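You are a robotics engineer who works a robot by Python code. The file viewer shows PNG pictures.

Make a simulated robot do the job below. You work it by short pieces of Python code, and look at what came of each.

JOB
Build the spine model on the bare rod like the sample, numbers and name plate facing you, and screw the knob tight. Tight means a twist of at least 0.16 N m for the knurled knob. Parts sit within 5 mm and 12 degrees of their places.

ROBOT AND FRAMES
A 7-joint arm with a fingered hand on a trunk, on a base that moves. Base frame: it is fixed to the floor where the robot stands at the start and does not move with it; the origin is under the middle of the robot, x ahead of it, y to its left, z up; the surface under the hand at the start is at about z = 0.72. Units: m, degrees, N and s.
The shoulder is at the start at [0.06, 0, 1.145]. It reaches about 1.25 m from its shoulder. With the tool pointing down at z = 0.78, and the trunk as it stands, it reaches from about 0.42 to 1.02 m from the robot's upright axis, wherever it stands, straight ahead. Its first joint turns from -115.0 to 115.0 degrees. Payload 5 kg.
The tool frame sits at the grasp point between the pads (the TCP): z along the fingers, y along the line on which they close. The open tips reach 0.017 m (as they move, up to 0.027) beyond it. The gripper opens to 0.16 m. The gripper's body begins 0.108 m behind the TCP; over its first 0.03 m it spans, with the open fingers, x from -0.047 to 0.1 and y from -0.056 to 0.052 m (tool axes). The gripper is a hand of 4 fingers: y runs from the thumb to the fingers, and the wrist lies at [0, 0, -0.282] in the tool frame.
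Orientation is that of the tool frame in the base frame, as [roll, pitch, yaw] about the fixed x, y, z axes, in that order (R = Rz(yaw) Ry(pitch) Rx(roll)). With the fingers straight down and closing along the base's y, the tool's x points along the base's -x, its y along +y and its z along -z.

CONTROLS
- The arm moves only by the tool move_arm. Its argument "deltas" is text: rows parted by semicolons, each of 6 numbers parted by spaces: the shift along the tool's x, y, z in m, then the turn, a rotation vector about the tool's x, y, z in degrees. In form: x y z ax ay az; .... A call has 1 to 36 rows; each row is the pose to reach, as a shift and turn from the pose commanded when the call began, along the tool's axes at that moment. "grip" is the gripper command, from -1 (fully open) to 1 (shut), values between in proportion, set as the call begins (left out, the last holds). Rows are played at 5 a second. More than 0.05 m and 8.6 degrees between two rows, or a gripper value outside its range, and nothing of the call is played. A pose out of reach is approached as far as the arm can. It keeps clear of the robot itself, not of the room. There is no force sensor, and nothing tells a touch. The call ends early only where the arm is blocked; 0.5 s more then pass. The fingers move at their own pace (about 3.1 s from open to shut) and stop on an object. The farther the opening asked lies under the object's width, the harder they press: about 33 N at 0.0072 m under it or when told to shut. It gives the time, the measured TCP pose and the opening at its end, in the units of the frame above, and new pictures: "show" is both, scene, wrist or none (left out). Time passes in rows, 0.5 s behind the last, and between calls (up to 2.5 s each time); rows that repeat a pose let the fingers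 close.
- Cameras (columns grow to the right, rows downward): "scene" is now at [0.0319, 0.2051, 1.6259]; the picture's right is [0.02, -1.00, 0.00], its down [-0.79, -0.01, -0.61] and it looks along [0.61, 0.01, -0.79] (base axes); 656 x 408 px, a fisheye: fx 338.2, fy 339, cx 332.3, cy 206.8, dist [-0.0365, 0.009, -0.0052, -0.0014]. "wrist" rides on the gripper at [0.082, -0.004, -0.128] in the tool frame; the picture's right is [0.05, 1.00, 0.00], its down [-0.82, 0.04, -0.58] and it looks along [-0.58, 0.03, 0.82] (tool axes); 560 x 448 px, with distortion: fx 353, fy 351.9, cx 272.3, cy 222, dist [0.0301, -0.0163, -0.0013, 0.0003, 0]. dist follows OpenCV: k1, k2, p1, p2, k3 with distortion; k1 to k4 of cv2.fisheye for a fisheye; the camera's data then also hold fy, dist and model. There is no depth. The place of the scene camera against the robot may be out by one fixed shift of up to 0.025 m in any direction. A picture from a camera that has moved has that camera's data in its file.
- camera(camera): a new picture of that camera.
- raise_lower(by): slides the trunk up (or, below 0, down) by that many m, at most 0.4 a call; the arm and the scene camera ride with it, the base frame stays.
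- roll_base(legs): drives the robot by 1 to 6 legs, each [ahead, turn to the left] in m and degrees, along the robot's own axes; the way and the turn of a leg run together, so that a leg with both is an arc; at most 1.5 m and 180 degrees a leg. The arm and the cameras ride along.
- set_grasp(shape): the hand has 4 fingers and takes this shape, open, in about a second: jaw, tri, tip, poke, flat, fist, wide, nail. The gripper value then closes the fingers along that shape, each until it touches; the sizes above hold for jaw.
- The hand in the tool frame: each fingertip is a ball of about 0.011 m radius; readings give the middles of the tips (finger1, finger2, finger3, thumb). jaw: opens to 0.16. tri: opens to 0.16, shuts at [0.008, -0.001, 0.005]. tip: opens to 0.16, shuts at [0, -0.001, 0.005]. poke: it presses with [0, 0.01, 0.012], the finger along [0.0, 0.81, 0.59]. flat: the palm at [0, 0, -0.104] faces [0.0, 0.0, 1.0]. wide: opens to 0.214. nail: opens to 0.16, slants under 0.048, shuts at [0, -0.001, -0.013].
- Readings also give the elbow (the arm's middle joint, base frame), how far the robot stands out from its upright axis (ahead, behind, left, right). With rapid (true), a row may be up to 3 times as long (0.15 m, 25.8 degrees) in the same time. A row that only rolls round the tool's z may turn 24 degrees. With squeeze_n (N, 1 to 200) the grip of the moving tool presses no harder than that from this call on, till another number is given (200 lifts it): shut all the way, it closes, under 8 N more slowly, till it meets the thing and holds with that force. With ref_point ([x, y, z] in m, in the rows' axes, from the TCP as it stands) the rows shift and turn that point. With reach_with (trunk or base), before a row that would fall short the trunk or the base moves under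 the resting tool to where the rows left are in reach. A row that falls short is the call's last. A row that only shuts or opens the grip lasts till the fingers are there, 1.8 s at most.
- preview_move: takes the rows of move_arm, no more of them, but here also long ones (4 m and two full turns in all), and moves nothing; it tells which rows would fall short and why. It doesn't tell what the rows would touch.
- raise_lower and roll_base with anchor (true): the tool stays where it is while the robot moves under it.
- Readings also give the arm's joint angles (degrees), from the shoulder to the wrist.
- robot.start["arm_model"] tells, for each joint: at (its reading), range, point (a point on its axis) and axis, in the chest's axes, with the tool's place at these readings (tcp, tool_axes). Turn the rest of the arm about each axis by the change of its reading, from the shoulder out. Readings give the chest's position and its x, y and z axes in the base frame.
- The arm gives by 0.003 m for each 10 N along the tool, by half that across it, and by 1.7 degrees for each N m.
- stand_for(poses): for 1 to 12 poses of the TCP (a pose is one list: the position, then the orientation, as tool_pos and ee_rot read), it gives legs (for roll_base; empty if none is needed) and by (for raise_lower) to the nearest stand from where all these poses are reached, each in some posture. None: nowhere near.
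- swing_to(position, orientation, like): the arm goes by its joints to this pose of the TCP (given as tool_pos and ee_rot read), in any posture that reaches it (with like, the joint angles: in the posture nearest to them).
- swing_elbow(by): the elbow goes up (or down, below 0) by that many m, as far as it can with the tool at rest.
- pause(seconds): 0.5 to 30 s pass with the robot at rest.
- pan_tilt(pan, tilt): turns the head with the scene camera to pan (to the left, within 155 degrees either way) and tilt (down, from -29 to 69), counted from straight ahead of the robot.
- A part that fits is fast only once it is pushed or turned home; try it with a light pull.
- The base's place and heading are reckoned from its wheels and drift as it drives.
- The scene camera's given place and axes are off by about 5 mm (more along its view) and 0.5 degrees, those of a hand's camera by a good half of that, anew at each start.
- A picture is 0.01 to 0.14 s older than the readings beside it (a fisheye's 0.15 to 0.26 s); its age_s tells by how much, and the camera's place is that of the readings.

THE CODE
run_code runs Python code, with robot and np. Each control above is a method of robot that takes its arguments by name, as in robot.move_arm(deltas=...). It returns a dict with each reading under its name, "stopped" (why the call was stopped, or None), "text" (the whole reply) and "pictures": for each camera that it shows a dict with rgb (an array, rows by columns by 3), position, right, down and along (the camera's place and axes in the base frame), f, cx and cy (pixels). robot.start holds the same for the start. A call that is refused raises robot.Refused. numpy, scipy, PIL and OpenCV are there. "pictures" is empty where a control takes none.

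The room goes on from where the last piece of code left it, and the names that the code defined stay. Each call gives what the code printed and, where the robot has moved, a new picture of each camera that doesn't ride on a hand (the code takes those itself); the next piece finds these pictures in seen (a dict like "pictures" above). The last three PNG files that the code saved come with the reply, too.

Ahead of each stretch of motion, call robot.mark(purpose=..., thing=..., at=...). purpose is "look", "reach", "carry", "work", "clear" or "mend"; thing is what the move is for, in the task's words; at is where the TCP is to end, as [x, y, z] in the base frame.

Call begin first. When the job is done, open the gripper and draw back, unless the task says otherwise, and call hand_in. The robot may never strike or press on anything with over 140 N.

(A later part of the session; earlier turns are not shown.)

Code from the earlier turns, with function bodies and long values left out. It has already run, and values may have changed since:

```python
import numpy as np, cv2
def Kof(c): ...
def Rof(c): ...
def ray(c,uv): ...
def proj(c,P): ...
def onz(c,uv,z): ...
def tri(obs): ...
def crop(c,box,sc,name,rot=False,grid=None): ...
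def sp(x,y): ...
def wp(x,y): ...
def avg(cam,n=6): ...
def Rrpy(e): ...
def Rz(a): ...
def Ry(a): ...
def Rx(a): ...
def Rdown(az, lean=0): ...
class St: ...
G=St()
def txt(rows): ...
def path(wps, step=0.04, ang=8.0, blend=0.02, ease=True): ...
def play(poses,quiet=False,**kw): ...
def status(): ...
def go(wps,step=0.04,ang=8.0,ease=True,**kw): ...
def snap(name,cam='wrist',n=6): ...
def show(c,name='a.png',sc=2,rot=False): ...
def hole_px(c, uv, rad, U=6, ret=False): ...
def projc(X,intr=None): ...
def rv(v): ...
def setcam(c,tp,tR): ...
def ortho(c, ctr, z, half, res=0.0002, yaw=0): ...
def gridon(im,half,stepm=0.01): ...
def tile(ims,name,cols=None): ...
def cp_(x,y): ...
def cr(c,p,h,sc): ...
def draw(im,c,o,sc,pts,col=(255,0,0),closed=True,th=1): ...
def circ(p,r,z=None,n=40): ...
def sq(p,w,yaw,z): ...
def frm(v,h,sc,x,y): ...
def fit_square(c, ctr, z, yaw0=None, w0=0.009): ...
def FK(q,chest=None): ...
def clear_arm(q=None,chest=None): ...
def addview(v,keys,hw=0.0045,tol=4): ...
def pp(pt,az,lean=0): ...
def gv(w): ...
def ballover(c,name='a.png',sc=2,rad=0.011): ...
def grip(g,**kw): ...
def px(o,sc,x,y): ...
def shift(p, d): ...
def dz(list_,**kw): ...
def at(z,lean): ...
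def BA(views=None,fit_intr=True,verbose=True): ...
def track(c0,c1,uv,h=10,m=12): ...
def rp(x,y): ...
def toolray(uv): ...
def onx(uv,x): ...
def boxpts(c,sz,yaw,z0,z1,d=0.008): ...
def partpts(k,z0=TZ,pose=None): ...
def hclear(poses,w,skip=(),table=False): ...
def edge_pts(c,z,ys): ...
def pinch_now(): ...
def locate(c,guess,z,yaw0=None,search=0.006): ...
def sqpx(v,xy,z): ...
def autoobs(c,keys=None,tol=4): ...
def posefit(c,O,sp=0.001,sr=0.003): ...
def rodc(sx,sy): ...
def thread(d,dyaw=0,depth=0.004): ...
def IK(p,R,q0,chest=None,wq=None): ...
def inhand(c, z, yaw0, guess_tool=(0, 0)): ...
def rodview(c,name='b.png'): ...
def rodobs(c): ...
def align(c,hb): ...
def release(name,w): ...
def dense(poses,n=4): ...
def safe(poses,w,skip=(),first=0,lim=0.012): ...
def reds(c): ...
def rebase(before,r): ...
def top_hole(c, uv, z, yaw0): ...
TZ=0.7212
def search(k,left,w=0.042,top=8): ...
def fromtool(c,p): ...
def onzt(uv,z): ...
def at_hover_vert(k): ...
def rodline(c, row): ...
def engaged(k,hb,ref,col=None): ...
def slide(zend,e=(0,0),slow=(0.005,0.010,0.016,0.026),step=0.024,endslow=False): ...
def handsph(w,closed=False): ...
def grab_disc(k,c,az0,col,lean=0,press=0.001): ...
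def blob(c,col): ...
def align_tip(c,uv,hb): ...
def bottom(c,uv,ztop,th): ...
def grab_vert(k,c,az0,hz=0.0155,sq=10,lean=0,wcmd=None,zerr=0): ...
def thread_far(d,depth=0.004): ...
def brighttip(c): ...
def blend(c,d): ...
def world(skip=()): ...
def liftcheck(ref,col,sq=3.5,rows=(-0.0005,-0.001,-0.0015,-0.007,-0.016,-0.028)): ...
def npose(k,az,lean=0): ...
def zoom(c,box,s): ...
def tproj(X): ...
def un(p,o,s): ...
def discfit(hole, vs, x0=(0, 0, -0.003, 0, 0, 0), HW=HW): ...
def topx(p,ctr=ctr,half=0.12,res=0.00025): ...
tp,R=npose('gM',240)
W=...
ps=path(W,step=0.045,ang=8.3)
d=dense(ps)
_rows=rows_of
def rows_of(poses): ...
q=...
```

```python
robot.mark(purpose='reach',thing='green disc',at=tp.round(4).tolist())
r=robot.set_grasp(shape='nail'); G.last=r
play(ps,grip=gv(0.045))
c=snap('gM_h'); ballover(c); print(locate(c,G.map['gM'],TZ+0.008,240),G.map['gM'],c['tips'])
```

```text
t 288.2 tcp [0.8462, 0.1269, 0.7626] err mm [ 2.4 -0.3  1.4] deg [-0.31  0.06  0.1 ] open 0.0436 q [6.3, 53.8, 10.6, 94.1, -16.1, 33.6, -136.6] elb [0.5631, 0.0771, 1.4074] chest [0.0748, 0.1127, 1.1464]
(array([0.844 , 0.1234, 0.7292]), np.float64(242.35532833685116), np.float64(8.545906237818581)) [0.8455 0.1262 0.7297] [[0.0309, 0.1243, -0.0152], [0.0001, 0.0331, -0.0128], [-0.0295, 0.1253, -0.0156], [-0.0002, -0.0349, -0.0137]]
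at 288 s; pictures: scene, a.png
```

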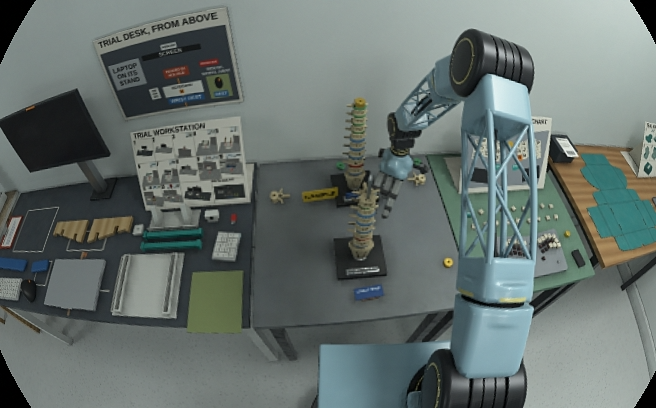

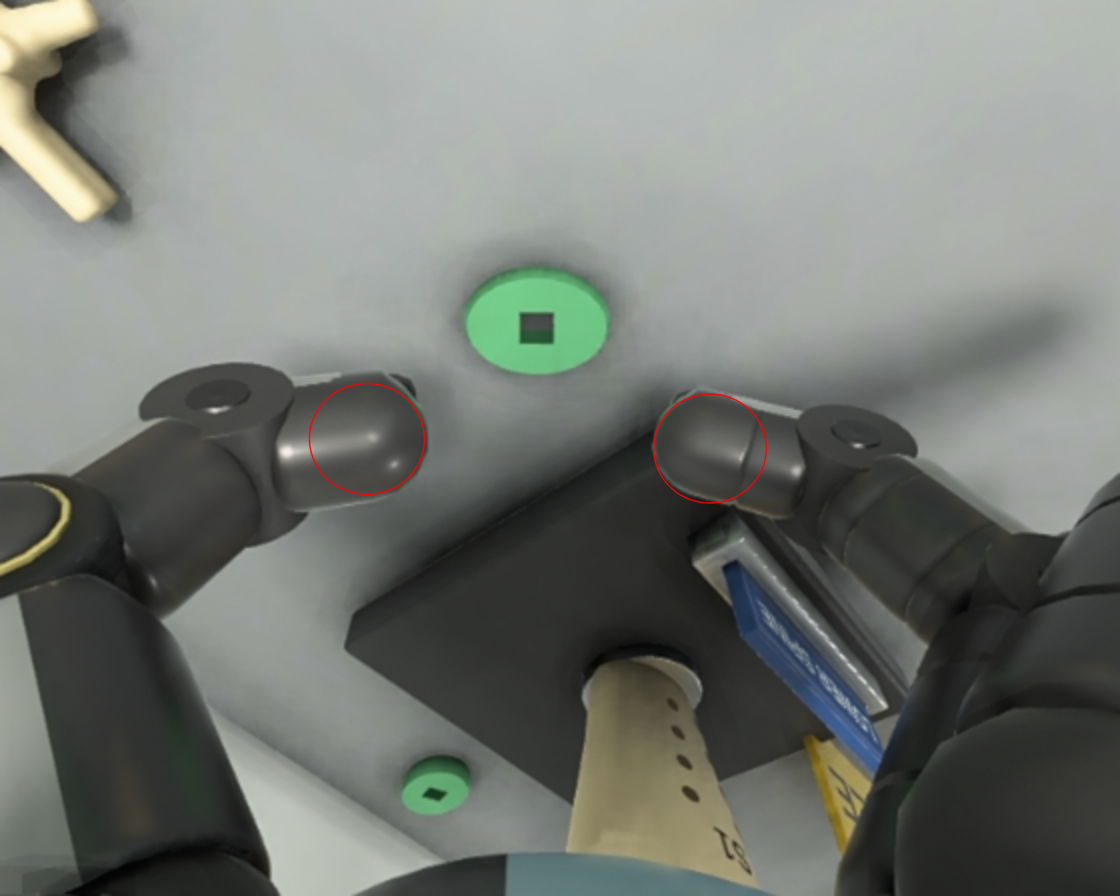

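```python
def gfit(c,uv0,r=48,plot=None):
    # outline of the green disc -> long axis in px (sub-pixel, from the colour edge)
    x0,y0=int(uv0[0])-r,int(uv0[1])-r; im=cv2.resize(c['rgb'][y0:y0+2*r,x0:x0+2*r].astype(np.float32),None,fx=6,fy=6,interpolation=cv2.INTER_CUBIC)
    g=(im[...,1]-0.5*(im[...,0]+im[...,2]))/(im.sum(2)/3+20); m=(g>0.5*np.median(g[g>0.15])).astype(np.uint8)
    cs,_=cv2.findContours(m,cv2.RETR_EXTERNAL,cv2.CHAIN_APPROX_NONE); k=max(cs,key=cv2.contourArea); (cx,cy),(w,h),a=cv2.fitEllipse(k)
    return np.round([(cx+.5)/6-.5+x0,(cy+.5)/6-.5+y0,w/6,h/6,a],2)
print(gfit(G.pics['gL_h'],(266,163)),gfit(c,(268,161)),gfit(G.pics['gL_pre'],(270,206)))
setcam(c,c['cp'],c['cR'])
uH=hole_px(c,(217,396.5),4); uM=hole_px(c,(268,164),8)
O=[('gM',G.map['gM']*[1,1,0]+[0,0,TZ+0.008],uM,0.2),('gH',G.map['gH']*[1,1,0]+[0,0,TZ+0.008],uH,0.5)]
posefit(c,O,sp=np.array([0.002,0.002,0.005]))
```

```text
[265.94 162.62  54.27  74.05  92.26] [268.05 159.97  54.02  73.32  90.77] [270.05 205.46  62.27  88.7   91.82]
pose err mm [1.03 1.85 2.24] deg [0.  0.  0.2] {'gM': 0.0, 'gH': 0.3}
at 288 s; pictures: none, as the robot has not moved
```

```python
ref=grab_disc('gM',c,241,'g',press=0.003)
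print(gfit(G.pics['gM_pre'],(270,206)))
robot.mark(purpose='carry',thing='green disc',at=[0.598,0.245,1.035])
dz([-0.0015,-0.003,-0.005,-0.011,-0.019],squeeze_n=3.5)
c=snap('gM_lift',n=4); print(blob(c,'g'),blob(ref,'g'),G.last['opening'],c['tips']); crop(c,(205,165,335,255),6,'b.png')
```

```text
t 289.7 tcp [0.8446, 0.1248, 0.7198] err mm [ 1.8 -0.6  1.6] deg [-0.   -0.   -0.06] open 0.0436 q [6.0, 57.8, 9.8, 93.1, -16.4, 30.6, -138.8] elb [0.5782, 0.074, 1.3755] chest [0.075, 0.1127, 1.1469]
before [ 0.0003 -0.0025 -0.0113] -0.5 8.55 [[0.0309, 0.1243, -0.0152], [0.0001, 0.0331, -0.0128], [-0.0295, 0.1253, -0.0156], [-0.0002, -0.0349, -0.0137]]
t 291.0 open 0.0322 [0.0005, 0.0248, -0.0119] [0.0002, -0.0292, -0.015] None
t 291.0 tcp [0.8445, 0.1254, 0.7199] err mm [1.7 0.  1.7] deg [0.09 0.18 0.04] open 0.0322 q [6.2, 57.8, 10.0, 92.9, -16.4, 30.9, -139.0] elb [0.5795, 0.0736, 1.3766] chest [0.0748, 0.1128, 1.1469]
held [-0.0011 -0.0014 -0.0113] -0.1 8.44
[266.01 212.14  62.57  89.83  92.34]
t 292.5 tcp [0.8426, 0.1249, 0.7371] err mm [-0.2 -0.5 -0.1] deg [ 0.05  0.09 -0.06] open 0.0297 q [6.4, 56.1, 10.3, 93.9, -16.5, 31.5, -138.7] elb [0.5734, 0.0746, 1.3886] chest [0.0752, 0.1127, 1.1468]
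[270.07 213.92  65.8 ] [269.01 215.01  67.42] 0.0297 [[0.0286, 0.109, -0.0034], [0.0005, 0.0248, -0.0119], [-0.0301, 0.109, -0.0034], [0.0004, -0.0284, -0.015]]
at 292 s; pictures: scene, a.png, b.png
```

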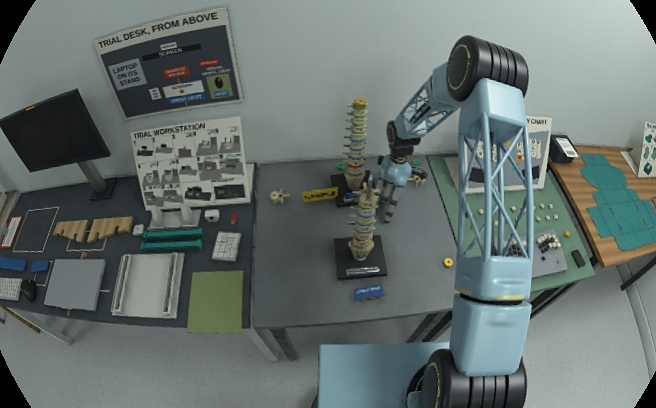

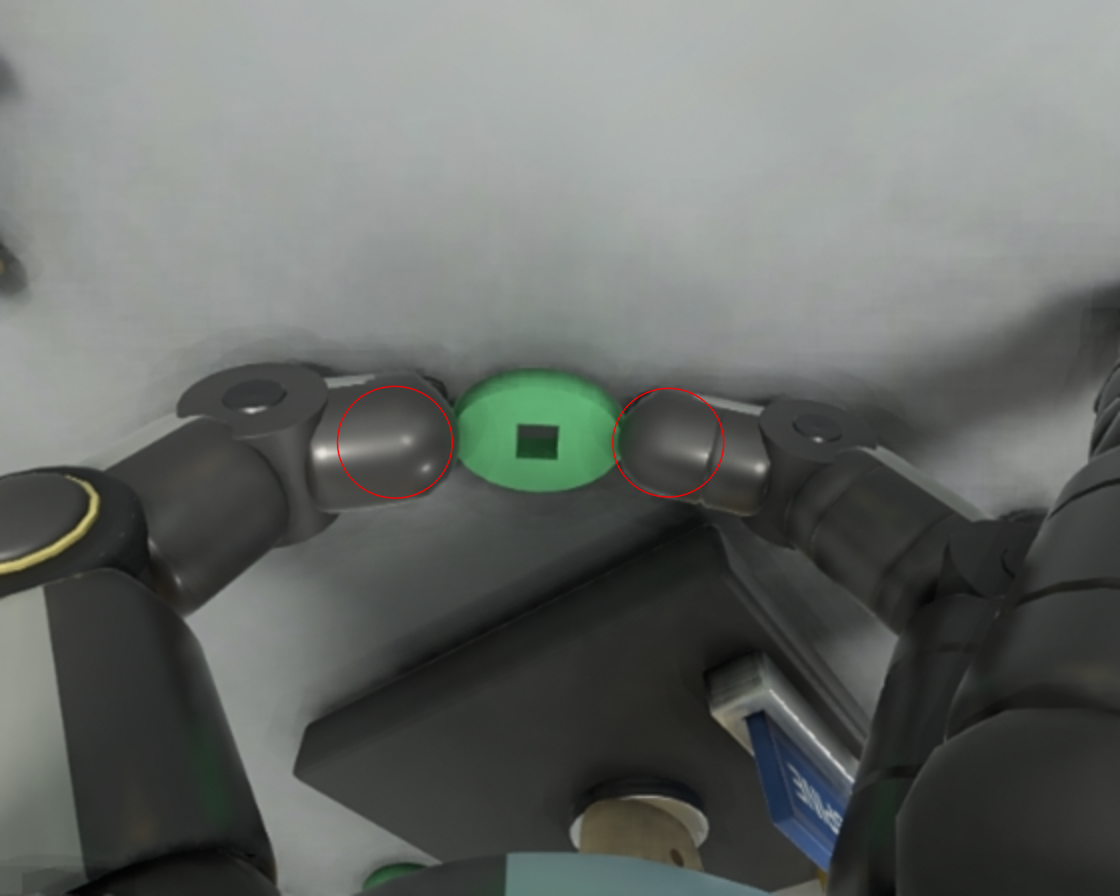

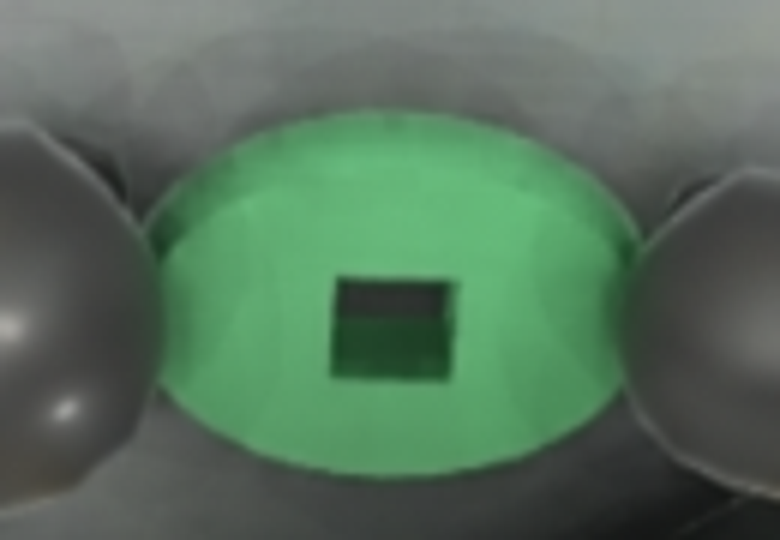

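```python
lv=discfit(un([[336,277],[457,281],[451,381],[330,377]],(205,165),6),un([[0,109],[0,170],[0,478]],(205,165),6)[:,1],HW=0.00863)
G.lift=c
R=Rdown(186.4,0); hv=np.array([0.5978,0.2435,1.163])-R@[-0.004,-0.001,0]*[1,1,0]
W=[(G.p+[-0.005,-0.005,0.07],G.R),(np.array([0.76,0.09,1.02]),Rdown(215)),(np.array([0.66,0.15,1.17]),Rdown(192)),(hv,R)]
ps=safe(path(W,step=0.04),0.03,('gM',),first=1)
print(robot.preview_move(deltas=txt(rows_of(ps)))['text'][:60])
play(ps,squeeze_n=3)
G.left.discard('gM')
c=snap('gM_hov'); print(blob(c,'g'),G.last['opening']); crop(c,(205,165,335,255),6,'a.png'); o=rodview(c)
```

```text
top [-4.8 -0.4 -5.2] rot [ 0.2  0.1 -0. ] bottom [-4.8 -0.5  2.8] res [-0.3  0.1  0.2  0.2 -0.1  0.1  0.2 -0.   0.1 -0.3 -0.2  0.1]
clear [(0.027, 'rod'), (0.033, 'stack'), (0.034, 'sample')] rows 17
every row is in reach
fingertips at the last pose, as now be
t 296.3 tcp [0.5953, 0.2441, 1.166] err mm [1.6 0.1 3. ] deg [ 0.23 -0.28  0.2 ] open 0.0296 q [-2.6, 1.7, 13.5, 118.9, -0.4, 59.2, -80.2] elb [0.1907, 0.1258, 1.6451] chest [0.0748, 0.1128, 1.147]
[270.3  214.77  63.91] 0.0296
pred corners [[319. 246.]
 [532. 256.]]
at 296 s; pictures: scene, a.png, b.png
```

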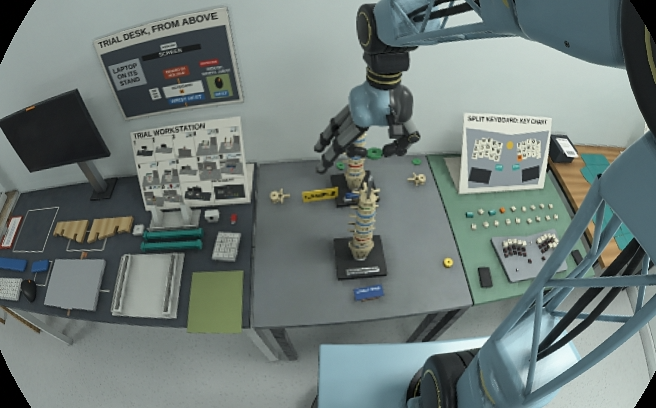

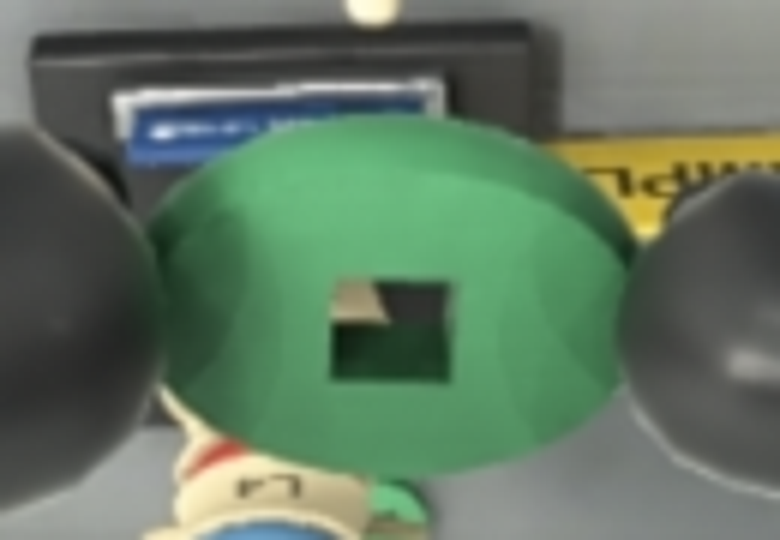

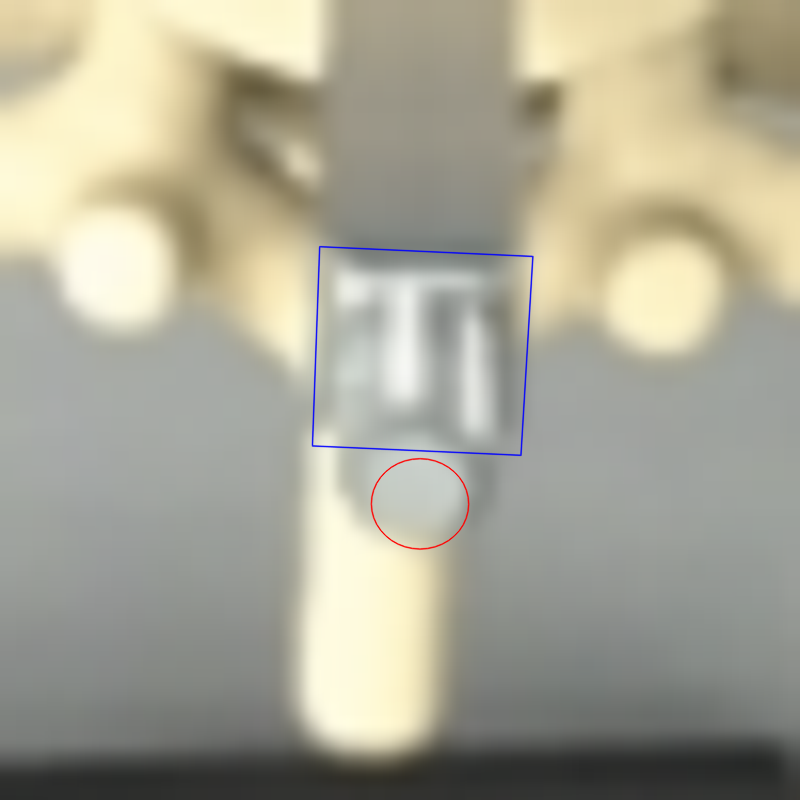

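```python
hb=np.array([-0.0049,-0.0005,0.003])
uv=(np.array([414,488])+.5)/16-.5+o
d=align_tip(c,uv,hb); G.ref=c; G.hb=hb
d=blend(c,d); print(d); assert np.abs(d[:2]).max()<0.004
thread(d,depth=0.007)
c=snap('gM_eng',n=4); print(blob(c,'g'),blob(G.ref,'g'),G.last['opening']); crop(c,(190,120,350,260),6,'a.png')
```

```text
pose err mm [0.53 0.28 0.06] deg [ 0. -0.  0.] {'tip': 0.0}
to tip [-0.0014 -0.0008 -0.0577]
[-0.001  -0.0008 -0.0577]
t 297.7 tcp [0.5931, 0.2451, 1.0998] err mm [0.4 1.8 1.5] deg [ 0.32 -0.16  0.2 ] open 0.0296 q [-3.0, 5.7, 13.5, 123.8, -1.5, 50.6, -79.1] elb [0.2279, 0.1292, 1.6375] chest [0.0749, 0.1128, 1.147]
[269.84 213.95  64.03] [270.3  214.77  63.91] 0.0296
at 298 s; pictures: scene, a.png
```

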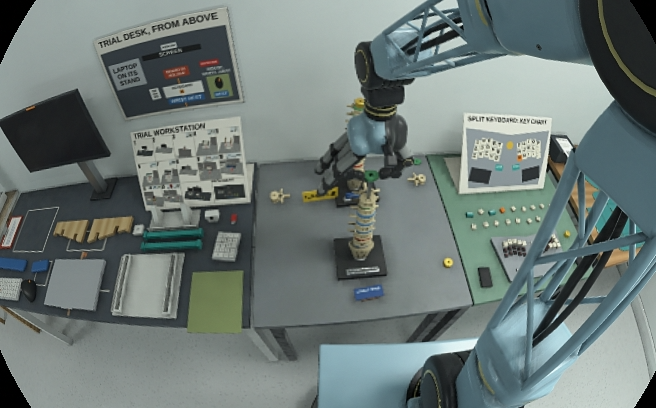

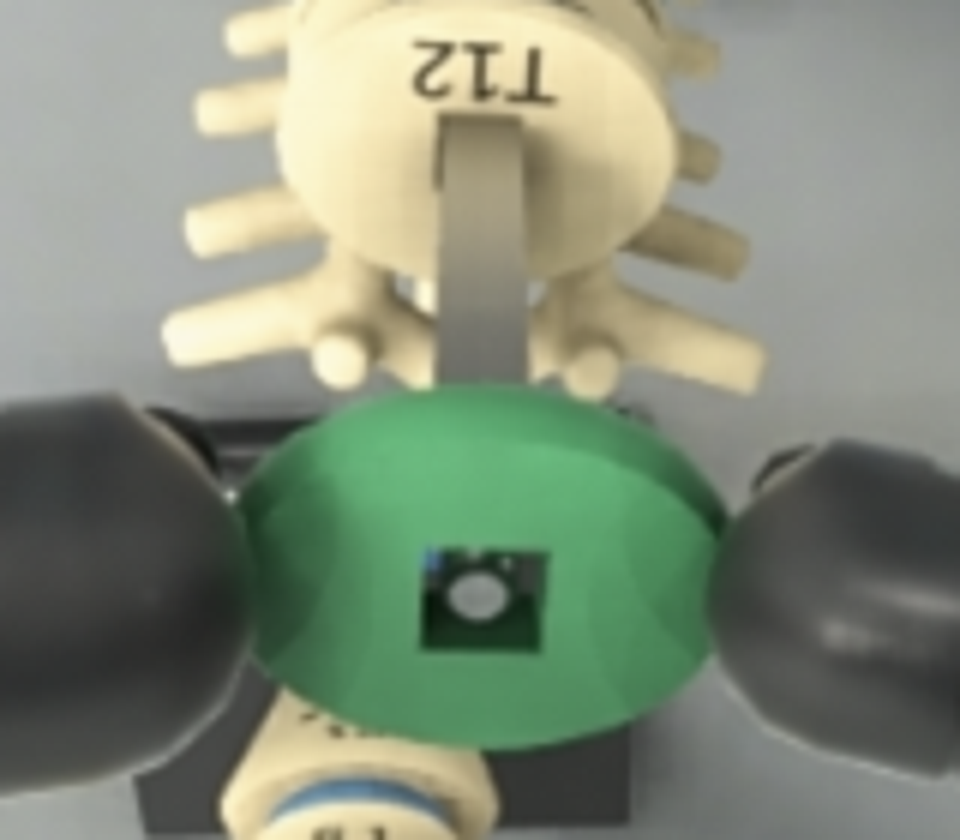

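```python
slide(1.031,(0.0002,-0.0002),slow=(0.004,0.008,0.012,0.018,0.028),step=0.02)
c=snap('gM_dn',n=3); print(blob(c,'g'),G.last['opening']); crop(c,(170,120,370,300),5,'a.png')
robot.mark(purpose='clear',thing='green disc',at=G.p.round(4).tolist())
grip(gv(0.052),squeeze_n=10)
c=snap('gM_rel',n=3); show(c,'b.png'); G.stack=1.033
G.nail=False
t=G.map['T11']
for az in (95,99,103):
  for lean in (0,-10,-20):
    print(az,lean,hclear([pp([t[0],t[1],TZ+0.014],az,lean)],0.056,('T11',)))
```

```text
t 299.8 tcp [0.594, 0.2437, 1.0309] err mm [ 1.1  0.6 -0.1] deg [0.2  0.02 0.  ] open 0.0297 q [-3.5, 11.2, 13.2, 127.3, -3.6, 41.7, -77.3] elb [0.2701, 0.1355, 1.6275] chest [0.075, 0.1128, 1.1471]
[270.72 214.29  62.59] 0.0297
t 301.3 open 0.0511 [0.0, 0.0355, -0.0095] [0.0006, -0.0385, -0.0105] None
95 0 [(0.045, 'wall'), (0.047, 'boardL'), (0.084, 'sign')]
95 -10 [(0.045, 'wall'), (0.059, 'boardL'), (0.065, 'sign')]
95 -20 [(0.045, 'wall'), (0.047, 'sign'), (0.069, 'boardL')]
99 0 [(0.044, 'boardL'), (0.044, 'wall'), (0.083, 'sign')]
99 -10 [(0.044, 'wall'), (0.055, 'boardL'), (0.066, 'sign')]
99 -20 [(0.044, 'wall'), (0.049, 'sign'), (0.061, 'boardL')]
103 0 [(0.04, 'boardL'), (0.043, 'wall'), (0.08, 'sign')]
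103 -10 [(0.042, 'wall'), (0.048, 'boardL'), (0.066, 'sign')]
103 -20 [(0.042, 'wall'), (0.048, 'sign'), (0.054, 'boardL')]
at 301 s; pictures: scene, a.png, b.png
```

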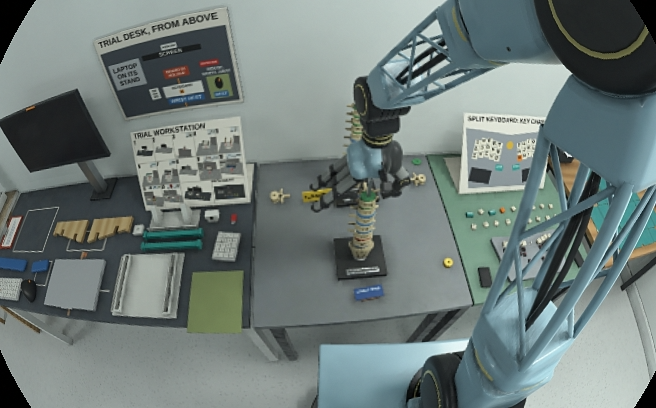

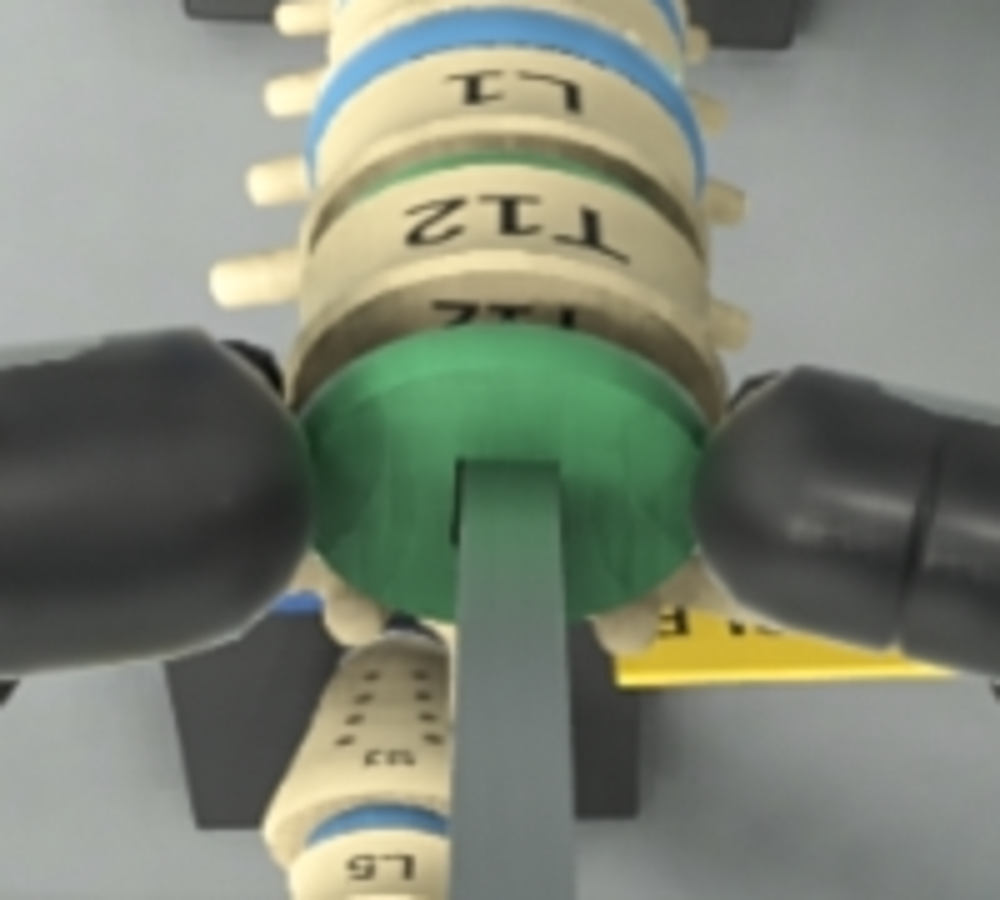

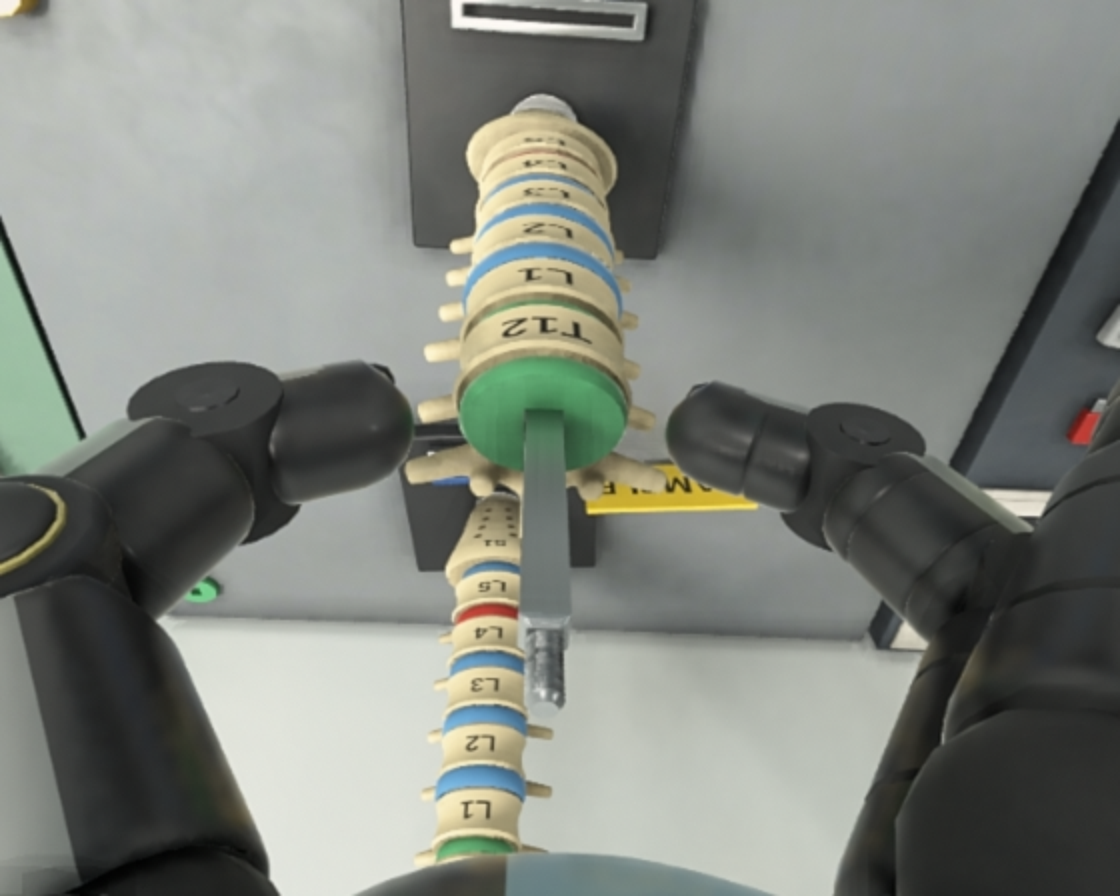

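```python
tp,R=pp([t[0],t[1],TZ+0.014-0.002],99,0)
robot.mark(purpose='reach',thing='vertebra T11',at=tp.round(4).tolist())
W=[(G.p+[0,0,0.12],G.R),(np.array([0.70,0.43,1.10]),Rdown(145)),(tp+[-0.015,-0.01,0.15],Rdown(103)),(tp+[0,0,0.045],R)]
ps=path(W,step=0.045)
d=dense(ps); print(hclear(d[12:],0.056,('T11',)),hclear(d[12:50],0.12,('T11',)),len(ps))
pv=robot.preview_move(deltas=txt(rows_of(ps)))['text']; print(pv[:60])
assert 'every row' in pv and hclear(d[12:],0.056,('T11',))[0][0]>0.015
r=robot.set_grasp(shape='tip'); G.last=r
play(ps,grip=gv(0.056))
c=snap('T11_h'); ballover(c); print(locate(c,G.map['T11'],G.map['T11'][2],99),G.map['T11'],c['tips'])
```

```text
[(0.024, 'rod'), (0.041, 'boardL'), (0.044, 'wall')] [(0.022, 'rod'), (0.073, 'stack'), (0.092, 'boardL')] 18
every row is in reach
fingertips at the last pose, as now be
t 306.3 tcp [0.8317, 0.5333, 0.784] err mm [3.8 0.9 0.8] deg [-0.11  0.08 -0.2 ] open 0.0565 q [-31.2, 59.9, -0.3, 74.7, 0.3, 45.5, 22.0] elb [0.5253, 0.3507, 1.3581] chest [0.0751, 0.1129, 1.1467]
(array([0.8267, 0.5355, 0.7425]), np.float64(98.84167309117942), np.float64(8.487621941324496)) [0.8279 0.5324 0.7425] [[0.0299, 0.1237, -0.0139], [-0.0001, 0.0379, 0.0057], [-0.0307, 0.1249, -0.0151], [-0.0004, -0.0413, 0.004]]
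at 306 s; pictures: scene, a.png
```

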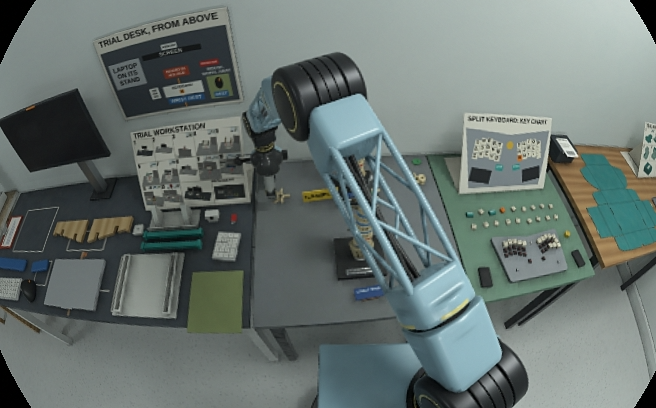

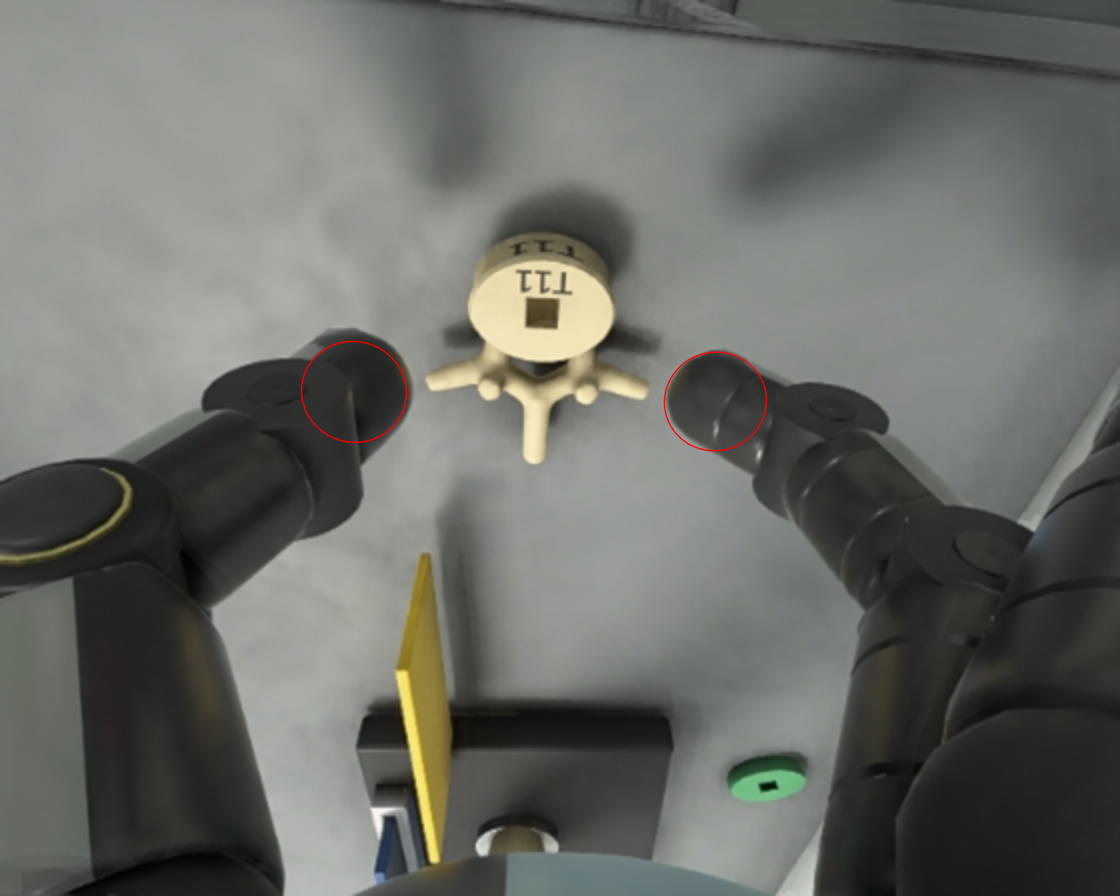

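```python
def grab_vert(k,c,az0,hz=0.0142,sq=10,lean=0,wcmd=None,zerr=0):
    t=G.map[k]; p,y,w=locate(c,t,t[2]-zerr,az0); q=0.6*p+0.4*t; print(p,y,w)
    assert np.linalg.norm((p-t)[:2])<0.005 and 8<w<9.3,(p,t,w)
    go([pp([q[0],q[1],TZ+hz-zerr],y,lean)],step=0.022)
    zt=t[2]-zerr
    c=snap(k+'_pre'); h,dy,w=inhand(c,zt,y); print('before',h,round(dy,1),round(w,2))
    if abs(h[0]+ (t[2]-TZ-hz)*np.sin(np.radians(lean)))>0.003 or abs(h[1])>0.004 or abs(w-8.75)>0.2: ballover(c); raise RuntimeError('off centre')
    grip(1 if wcmd is None else gv(wcmd),squeeze_n=sq); status()
    c=snap(k+'_held'); ballover(c); h,dy,w=inhand(c,zt,y); print('held',h,round(dy,1),round(w,2),c['tips']); G.h,G.dy=h,dy
    return c
ref=grab_vert('T11',c,99,hz=0.0142,wcmd=0.031,zerr=0.004)
```

```text
[0.827  0.5337 0.7385] 98.84166523920764 8.688475983881457
t 307.5 tcp [0.8302, 0.5358, 0.7374] err mm [2.8 2.6 1. ] deg [-0.1  -0.02  0.06] open 0.0565 q [-31.4, 63.7, -0.3, 73.5, 0.3, 42.8, 22.2] elb [0.5371, 0.3571, 1.3288] chest [0.0748, 0.1128, 1.1468]
before [-0.0005  0.0008 -0.0021] 0.1 8.61
t 308.2 open 0.0424 [0.0002, 0.0303, 0.0063] [-0.0001, -0.0347, 0.0033] None
t 308.2 tcp [0.8278, 0.5344, 0.7382] err mm [0.4 1.2 1.8] deg [-0.13  0.18  0.06] open 0.0424 q [-31.4, 63.7, -0.2, 73.4, 0.4, 43.1, 22.1] elb [0.5371, 0.3571, 1.3288] chest [0.0746, 0.1128, 1.1467]
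held [-0.0024 -0.0023 -0.0021] 2.7 8.6 [[0.0301, 0.1218, -0.0135], [0.0002, 0.0303, 0.0063], [-0.0307, 0.1249, -0.0151], [-0.0001, -0.0347, 0.0033]]
at 308 s; pictures: scene, a.png
```

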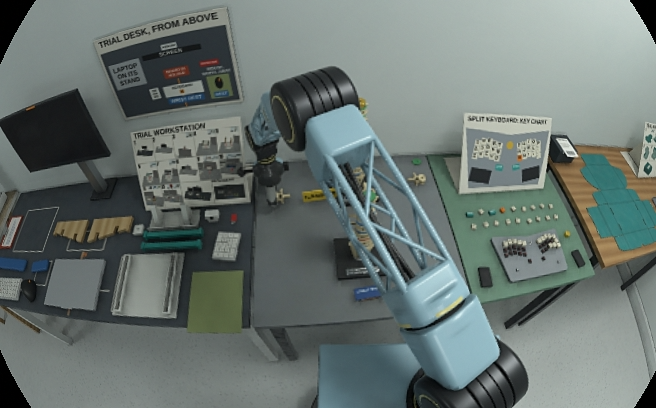

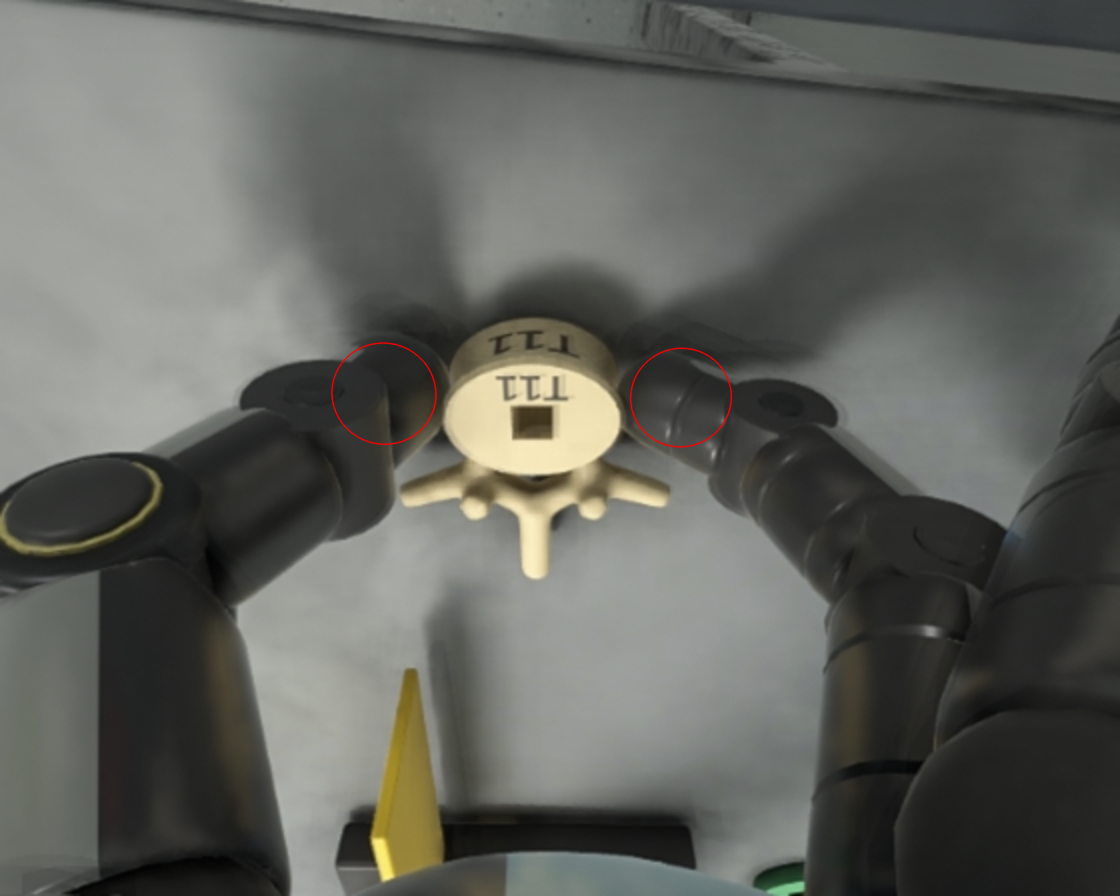

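```python
r=robot.pause(seconds=0.5); G.last=r; status()
c=snap('T11_held'); ballover(c); print(inhand(c,G.map['T11'][2]-0.0055,99),c['tips']); ref=c
```

```text
t 308.9 tcp [0.8288, 0.534, 0.7372] err mm [1.4 0.8 0.8] deg [-0.03  0.2   0.06] open 0.0395 q [-31.3, 63.8, -0.2, 73.4, 0.4, 43.0, 22.1] elb [0.5355, 0.3571, 1.3295] chest [0.0747, 0.1129, 1.1467]
(array([-0.0037, -0.0024, -0.0006]), np.float64(3.1125130972027364), np.float64(8.750298198306036)) [[0.0293, 0.1082, -0.0015], [0.0, 0.0261, 0.0047], [-0.0303, 0.108, -0.0034], [0.0005, -0.0327, 0.004]]
at 309 s; pictures: scene, a.png
```

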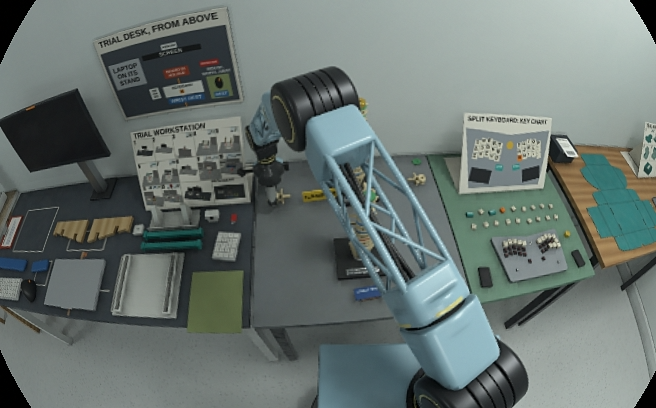

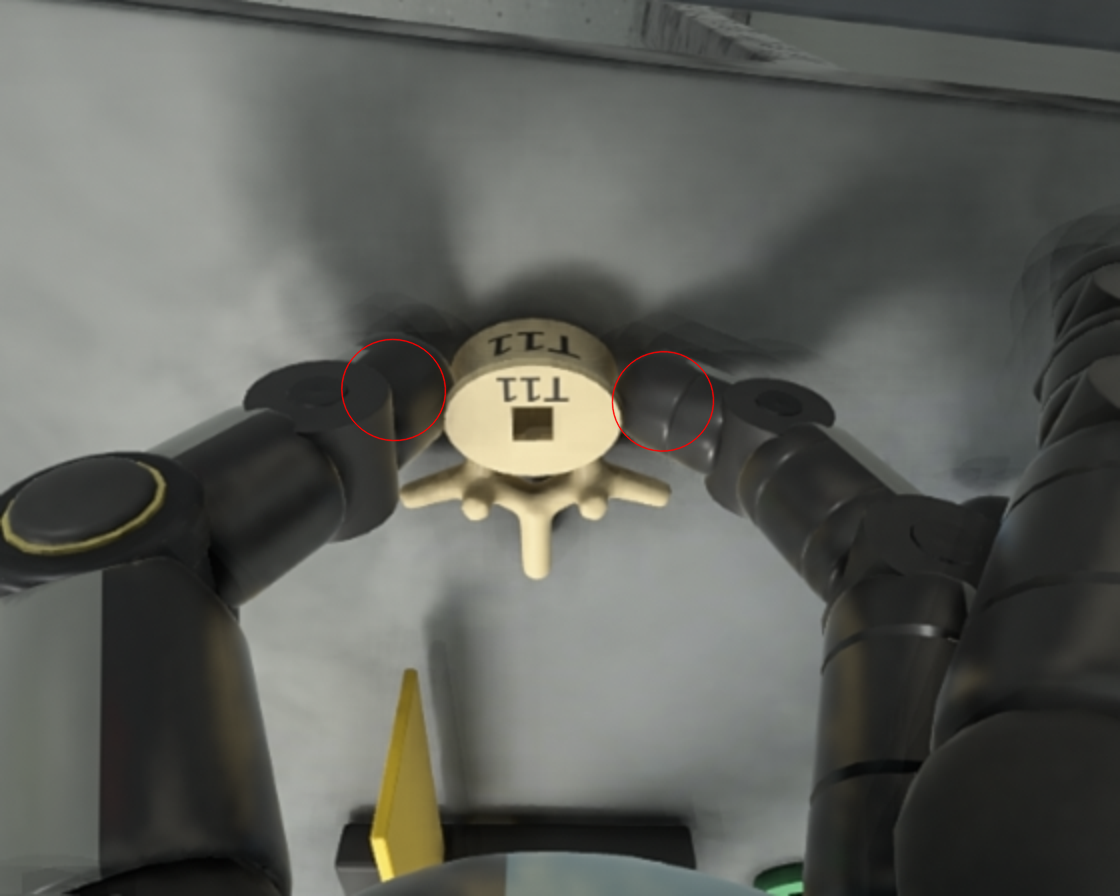

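```python
robot.mark(purpose='carry',thing='vertebra T11',at=[0.595,0.245,1.055])
dz([-0.004,-0.012,-0.025],quiet=True)
c=snap('T11_lift',n=3); sh=track(ref,c,(266,200),14); print(sh,G.last['opening'])
assert np.abs(sh[0]).max()<2.5
G.dy=3.1
R=Rdown(186.4-G.dy,0); hv=np.array([0.5978,0.2435,1.168])-R@[-0.0037,-0.0024,0]*[1,1,0]
W=[(G.p+[-0.01,-0.005,0.07],G.R),(np.array([0.72,0.45,1.08]),Rdown(140)),(np.array([0.64,0.33,1.175]),Rdown(170)),(hv,R)]
ps=safe(path(W,step=0.04),0.037,('T11',),first=1)
play(ps); G.left.discard('T11')
c=snap('T11_hov'); print(track(ref,c,(266,200),14),G.last['opening']); show(c,'a.png'); o=rodview(c)
```

```text
(array([ 2.13, -0.78]), 0.988) 0.0371
clear [(0.042, 'boardL'), (0.048, 'wall'), (0.051, 'rod')] rows 17
t 314.5 tcp [0.5966, 0.2468, 1.1687] err mm [2.6 1.1 0.7] deg [-0.29 -0.12  0.1 ] open 0.037 q [-2.8, 1.9, 13.7, 118.3, -0.7, 59.9, -76.5] elb [0.1918, 0.127, 1.6427] chest [0.0749, 0.1129, 1.1467]
(array([1.21, 0.77]), 0.969) 0.037
pred corners [[312. 256.]
 [521. 255.]]
at 314 s; pictures: scene, a.png, b.png
```

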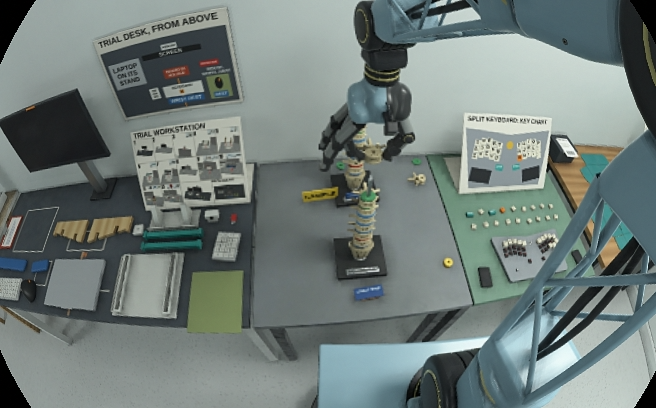

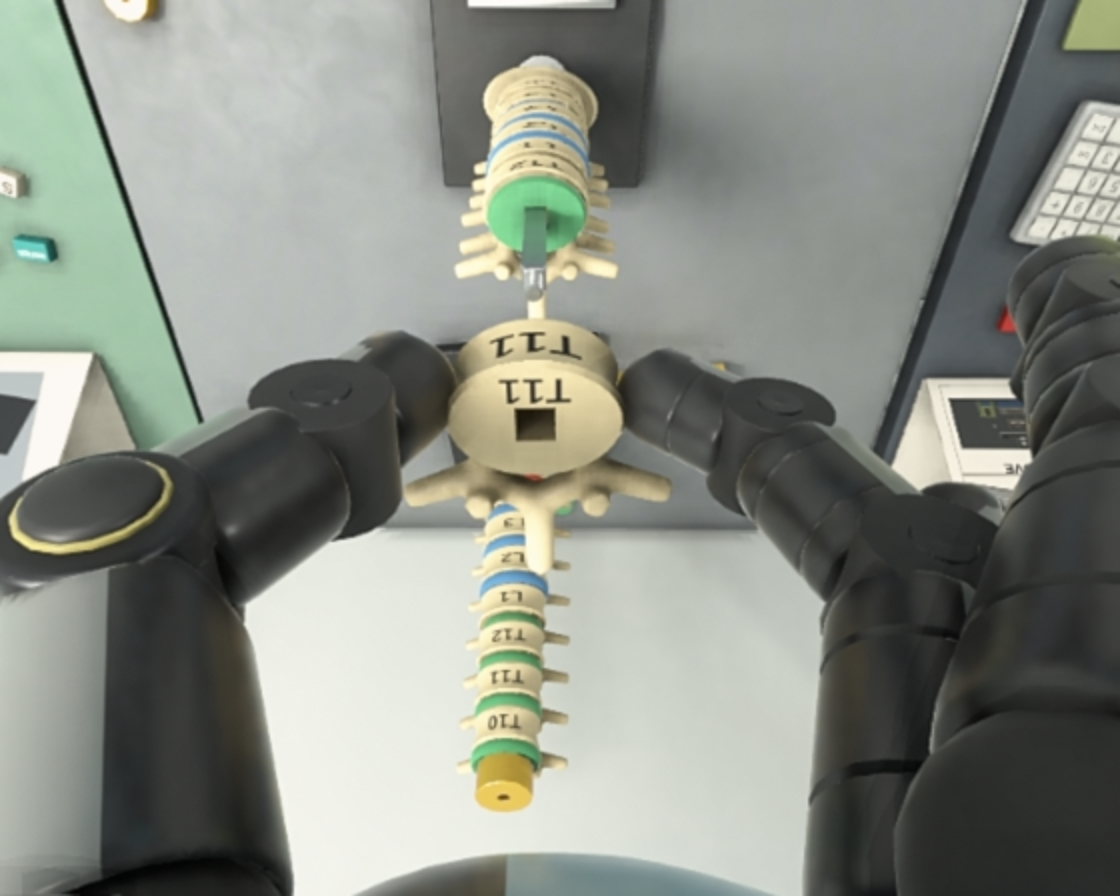

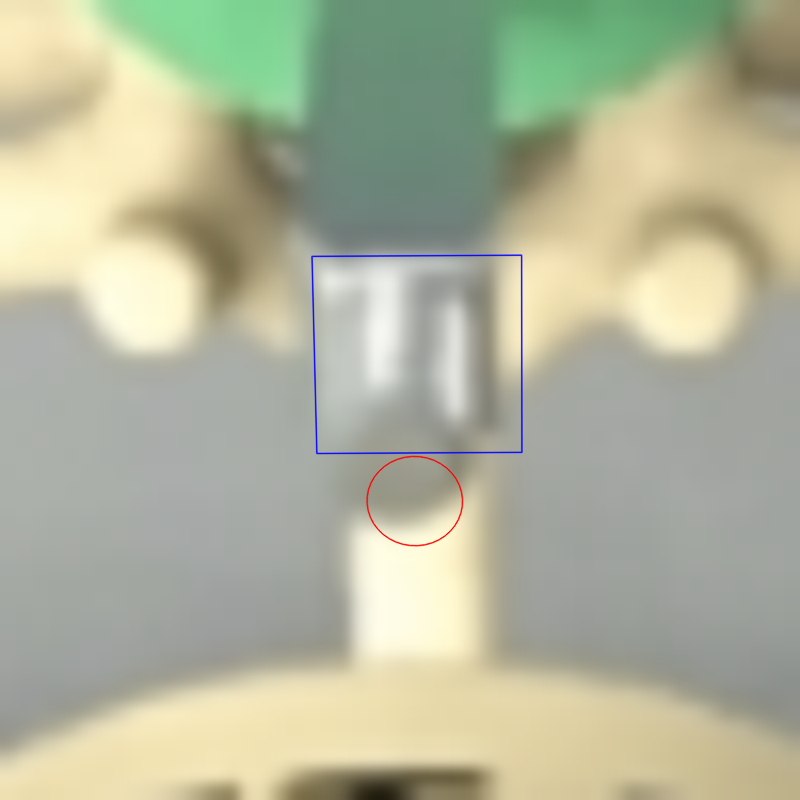

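```python
hb=np.array([-0.0034,-0.0018,0.0208])
uv=(np.array([398,473])+.5)/16-.5+o
d=align_tip(c,uv,hb); G.ref=c; G.hb=hb
d=blend(c,d); print(d); assert np.abs(d[:2]).max()<0.004
thread(d,depth=0.005)
c=snap('T11_eng',n=4); print(track(G.ref,c,(267,200),14),track(G.ref,c,(267,173),8),G.last['opening']); crop(c,(170,90,370,300),5,'a.png')
```

```text
pose err mm [0.54 0.68 0.75] deg [ 0.01 -0.13  0.19] {'sknob': 0.1, 'tip': 0.0}
to tip [-0.0003 -0.0012 -0.0455]
[ 0.0001 -0.001  -0.0455]
t 316.0 tcp [0.5955, 0.2472, 1.1181] err mm [1.4 2.5 0.6] deg [-0.29 -0.12  0.1 ] open 0.037 q [-3.1, 4.8, 13.7, 122.1, -1.7, 53.3, -75.5] elb [0.215, 0.127, 1.6412] chest [0.0749, 0.1128, 1.1467]
(array([ 0.01, -0.38]), 0.983) (array([-0.05, -0.03]), 0.984) 0.037
at 316 s; pictures: scene, a.png
```

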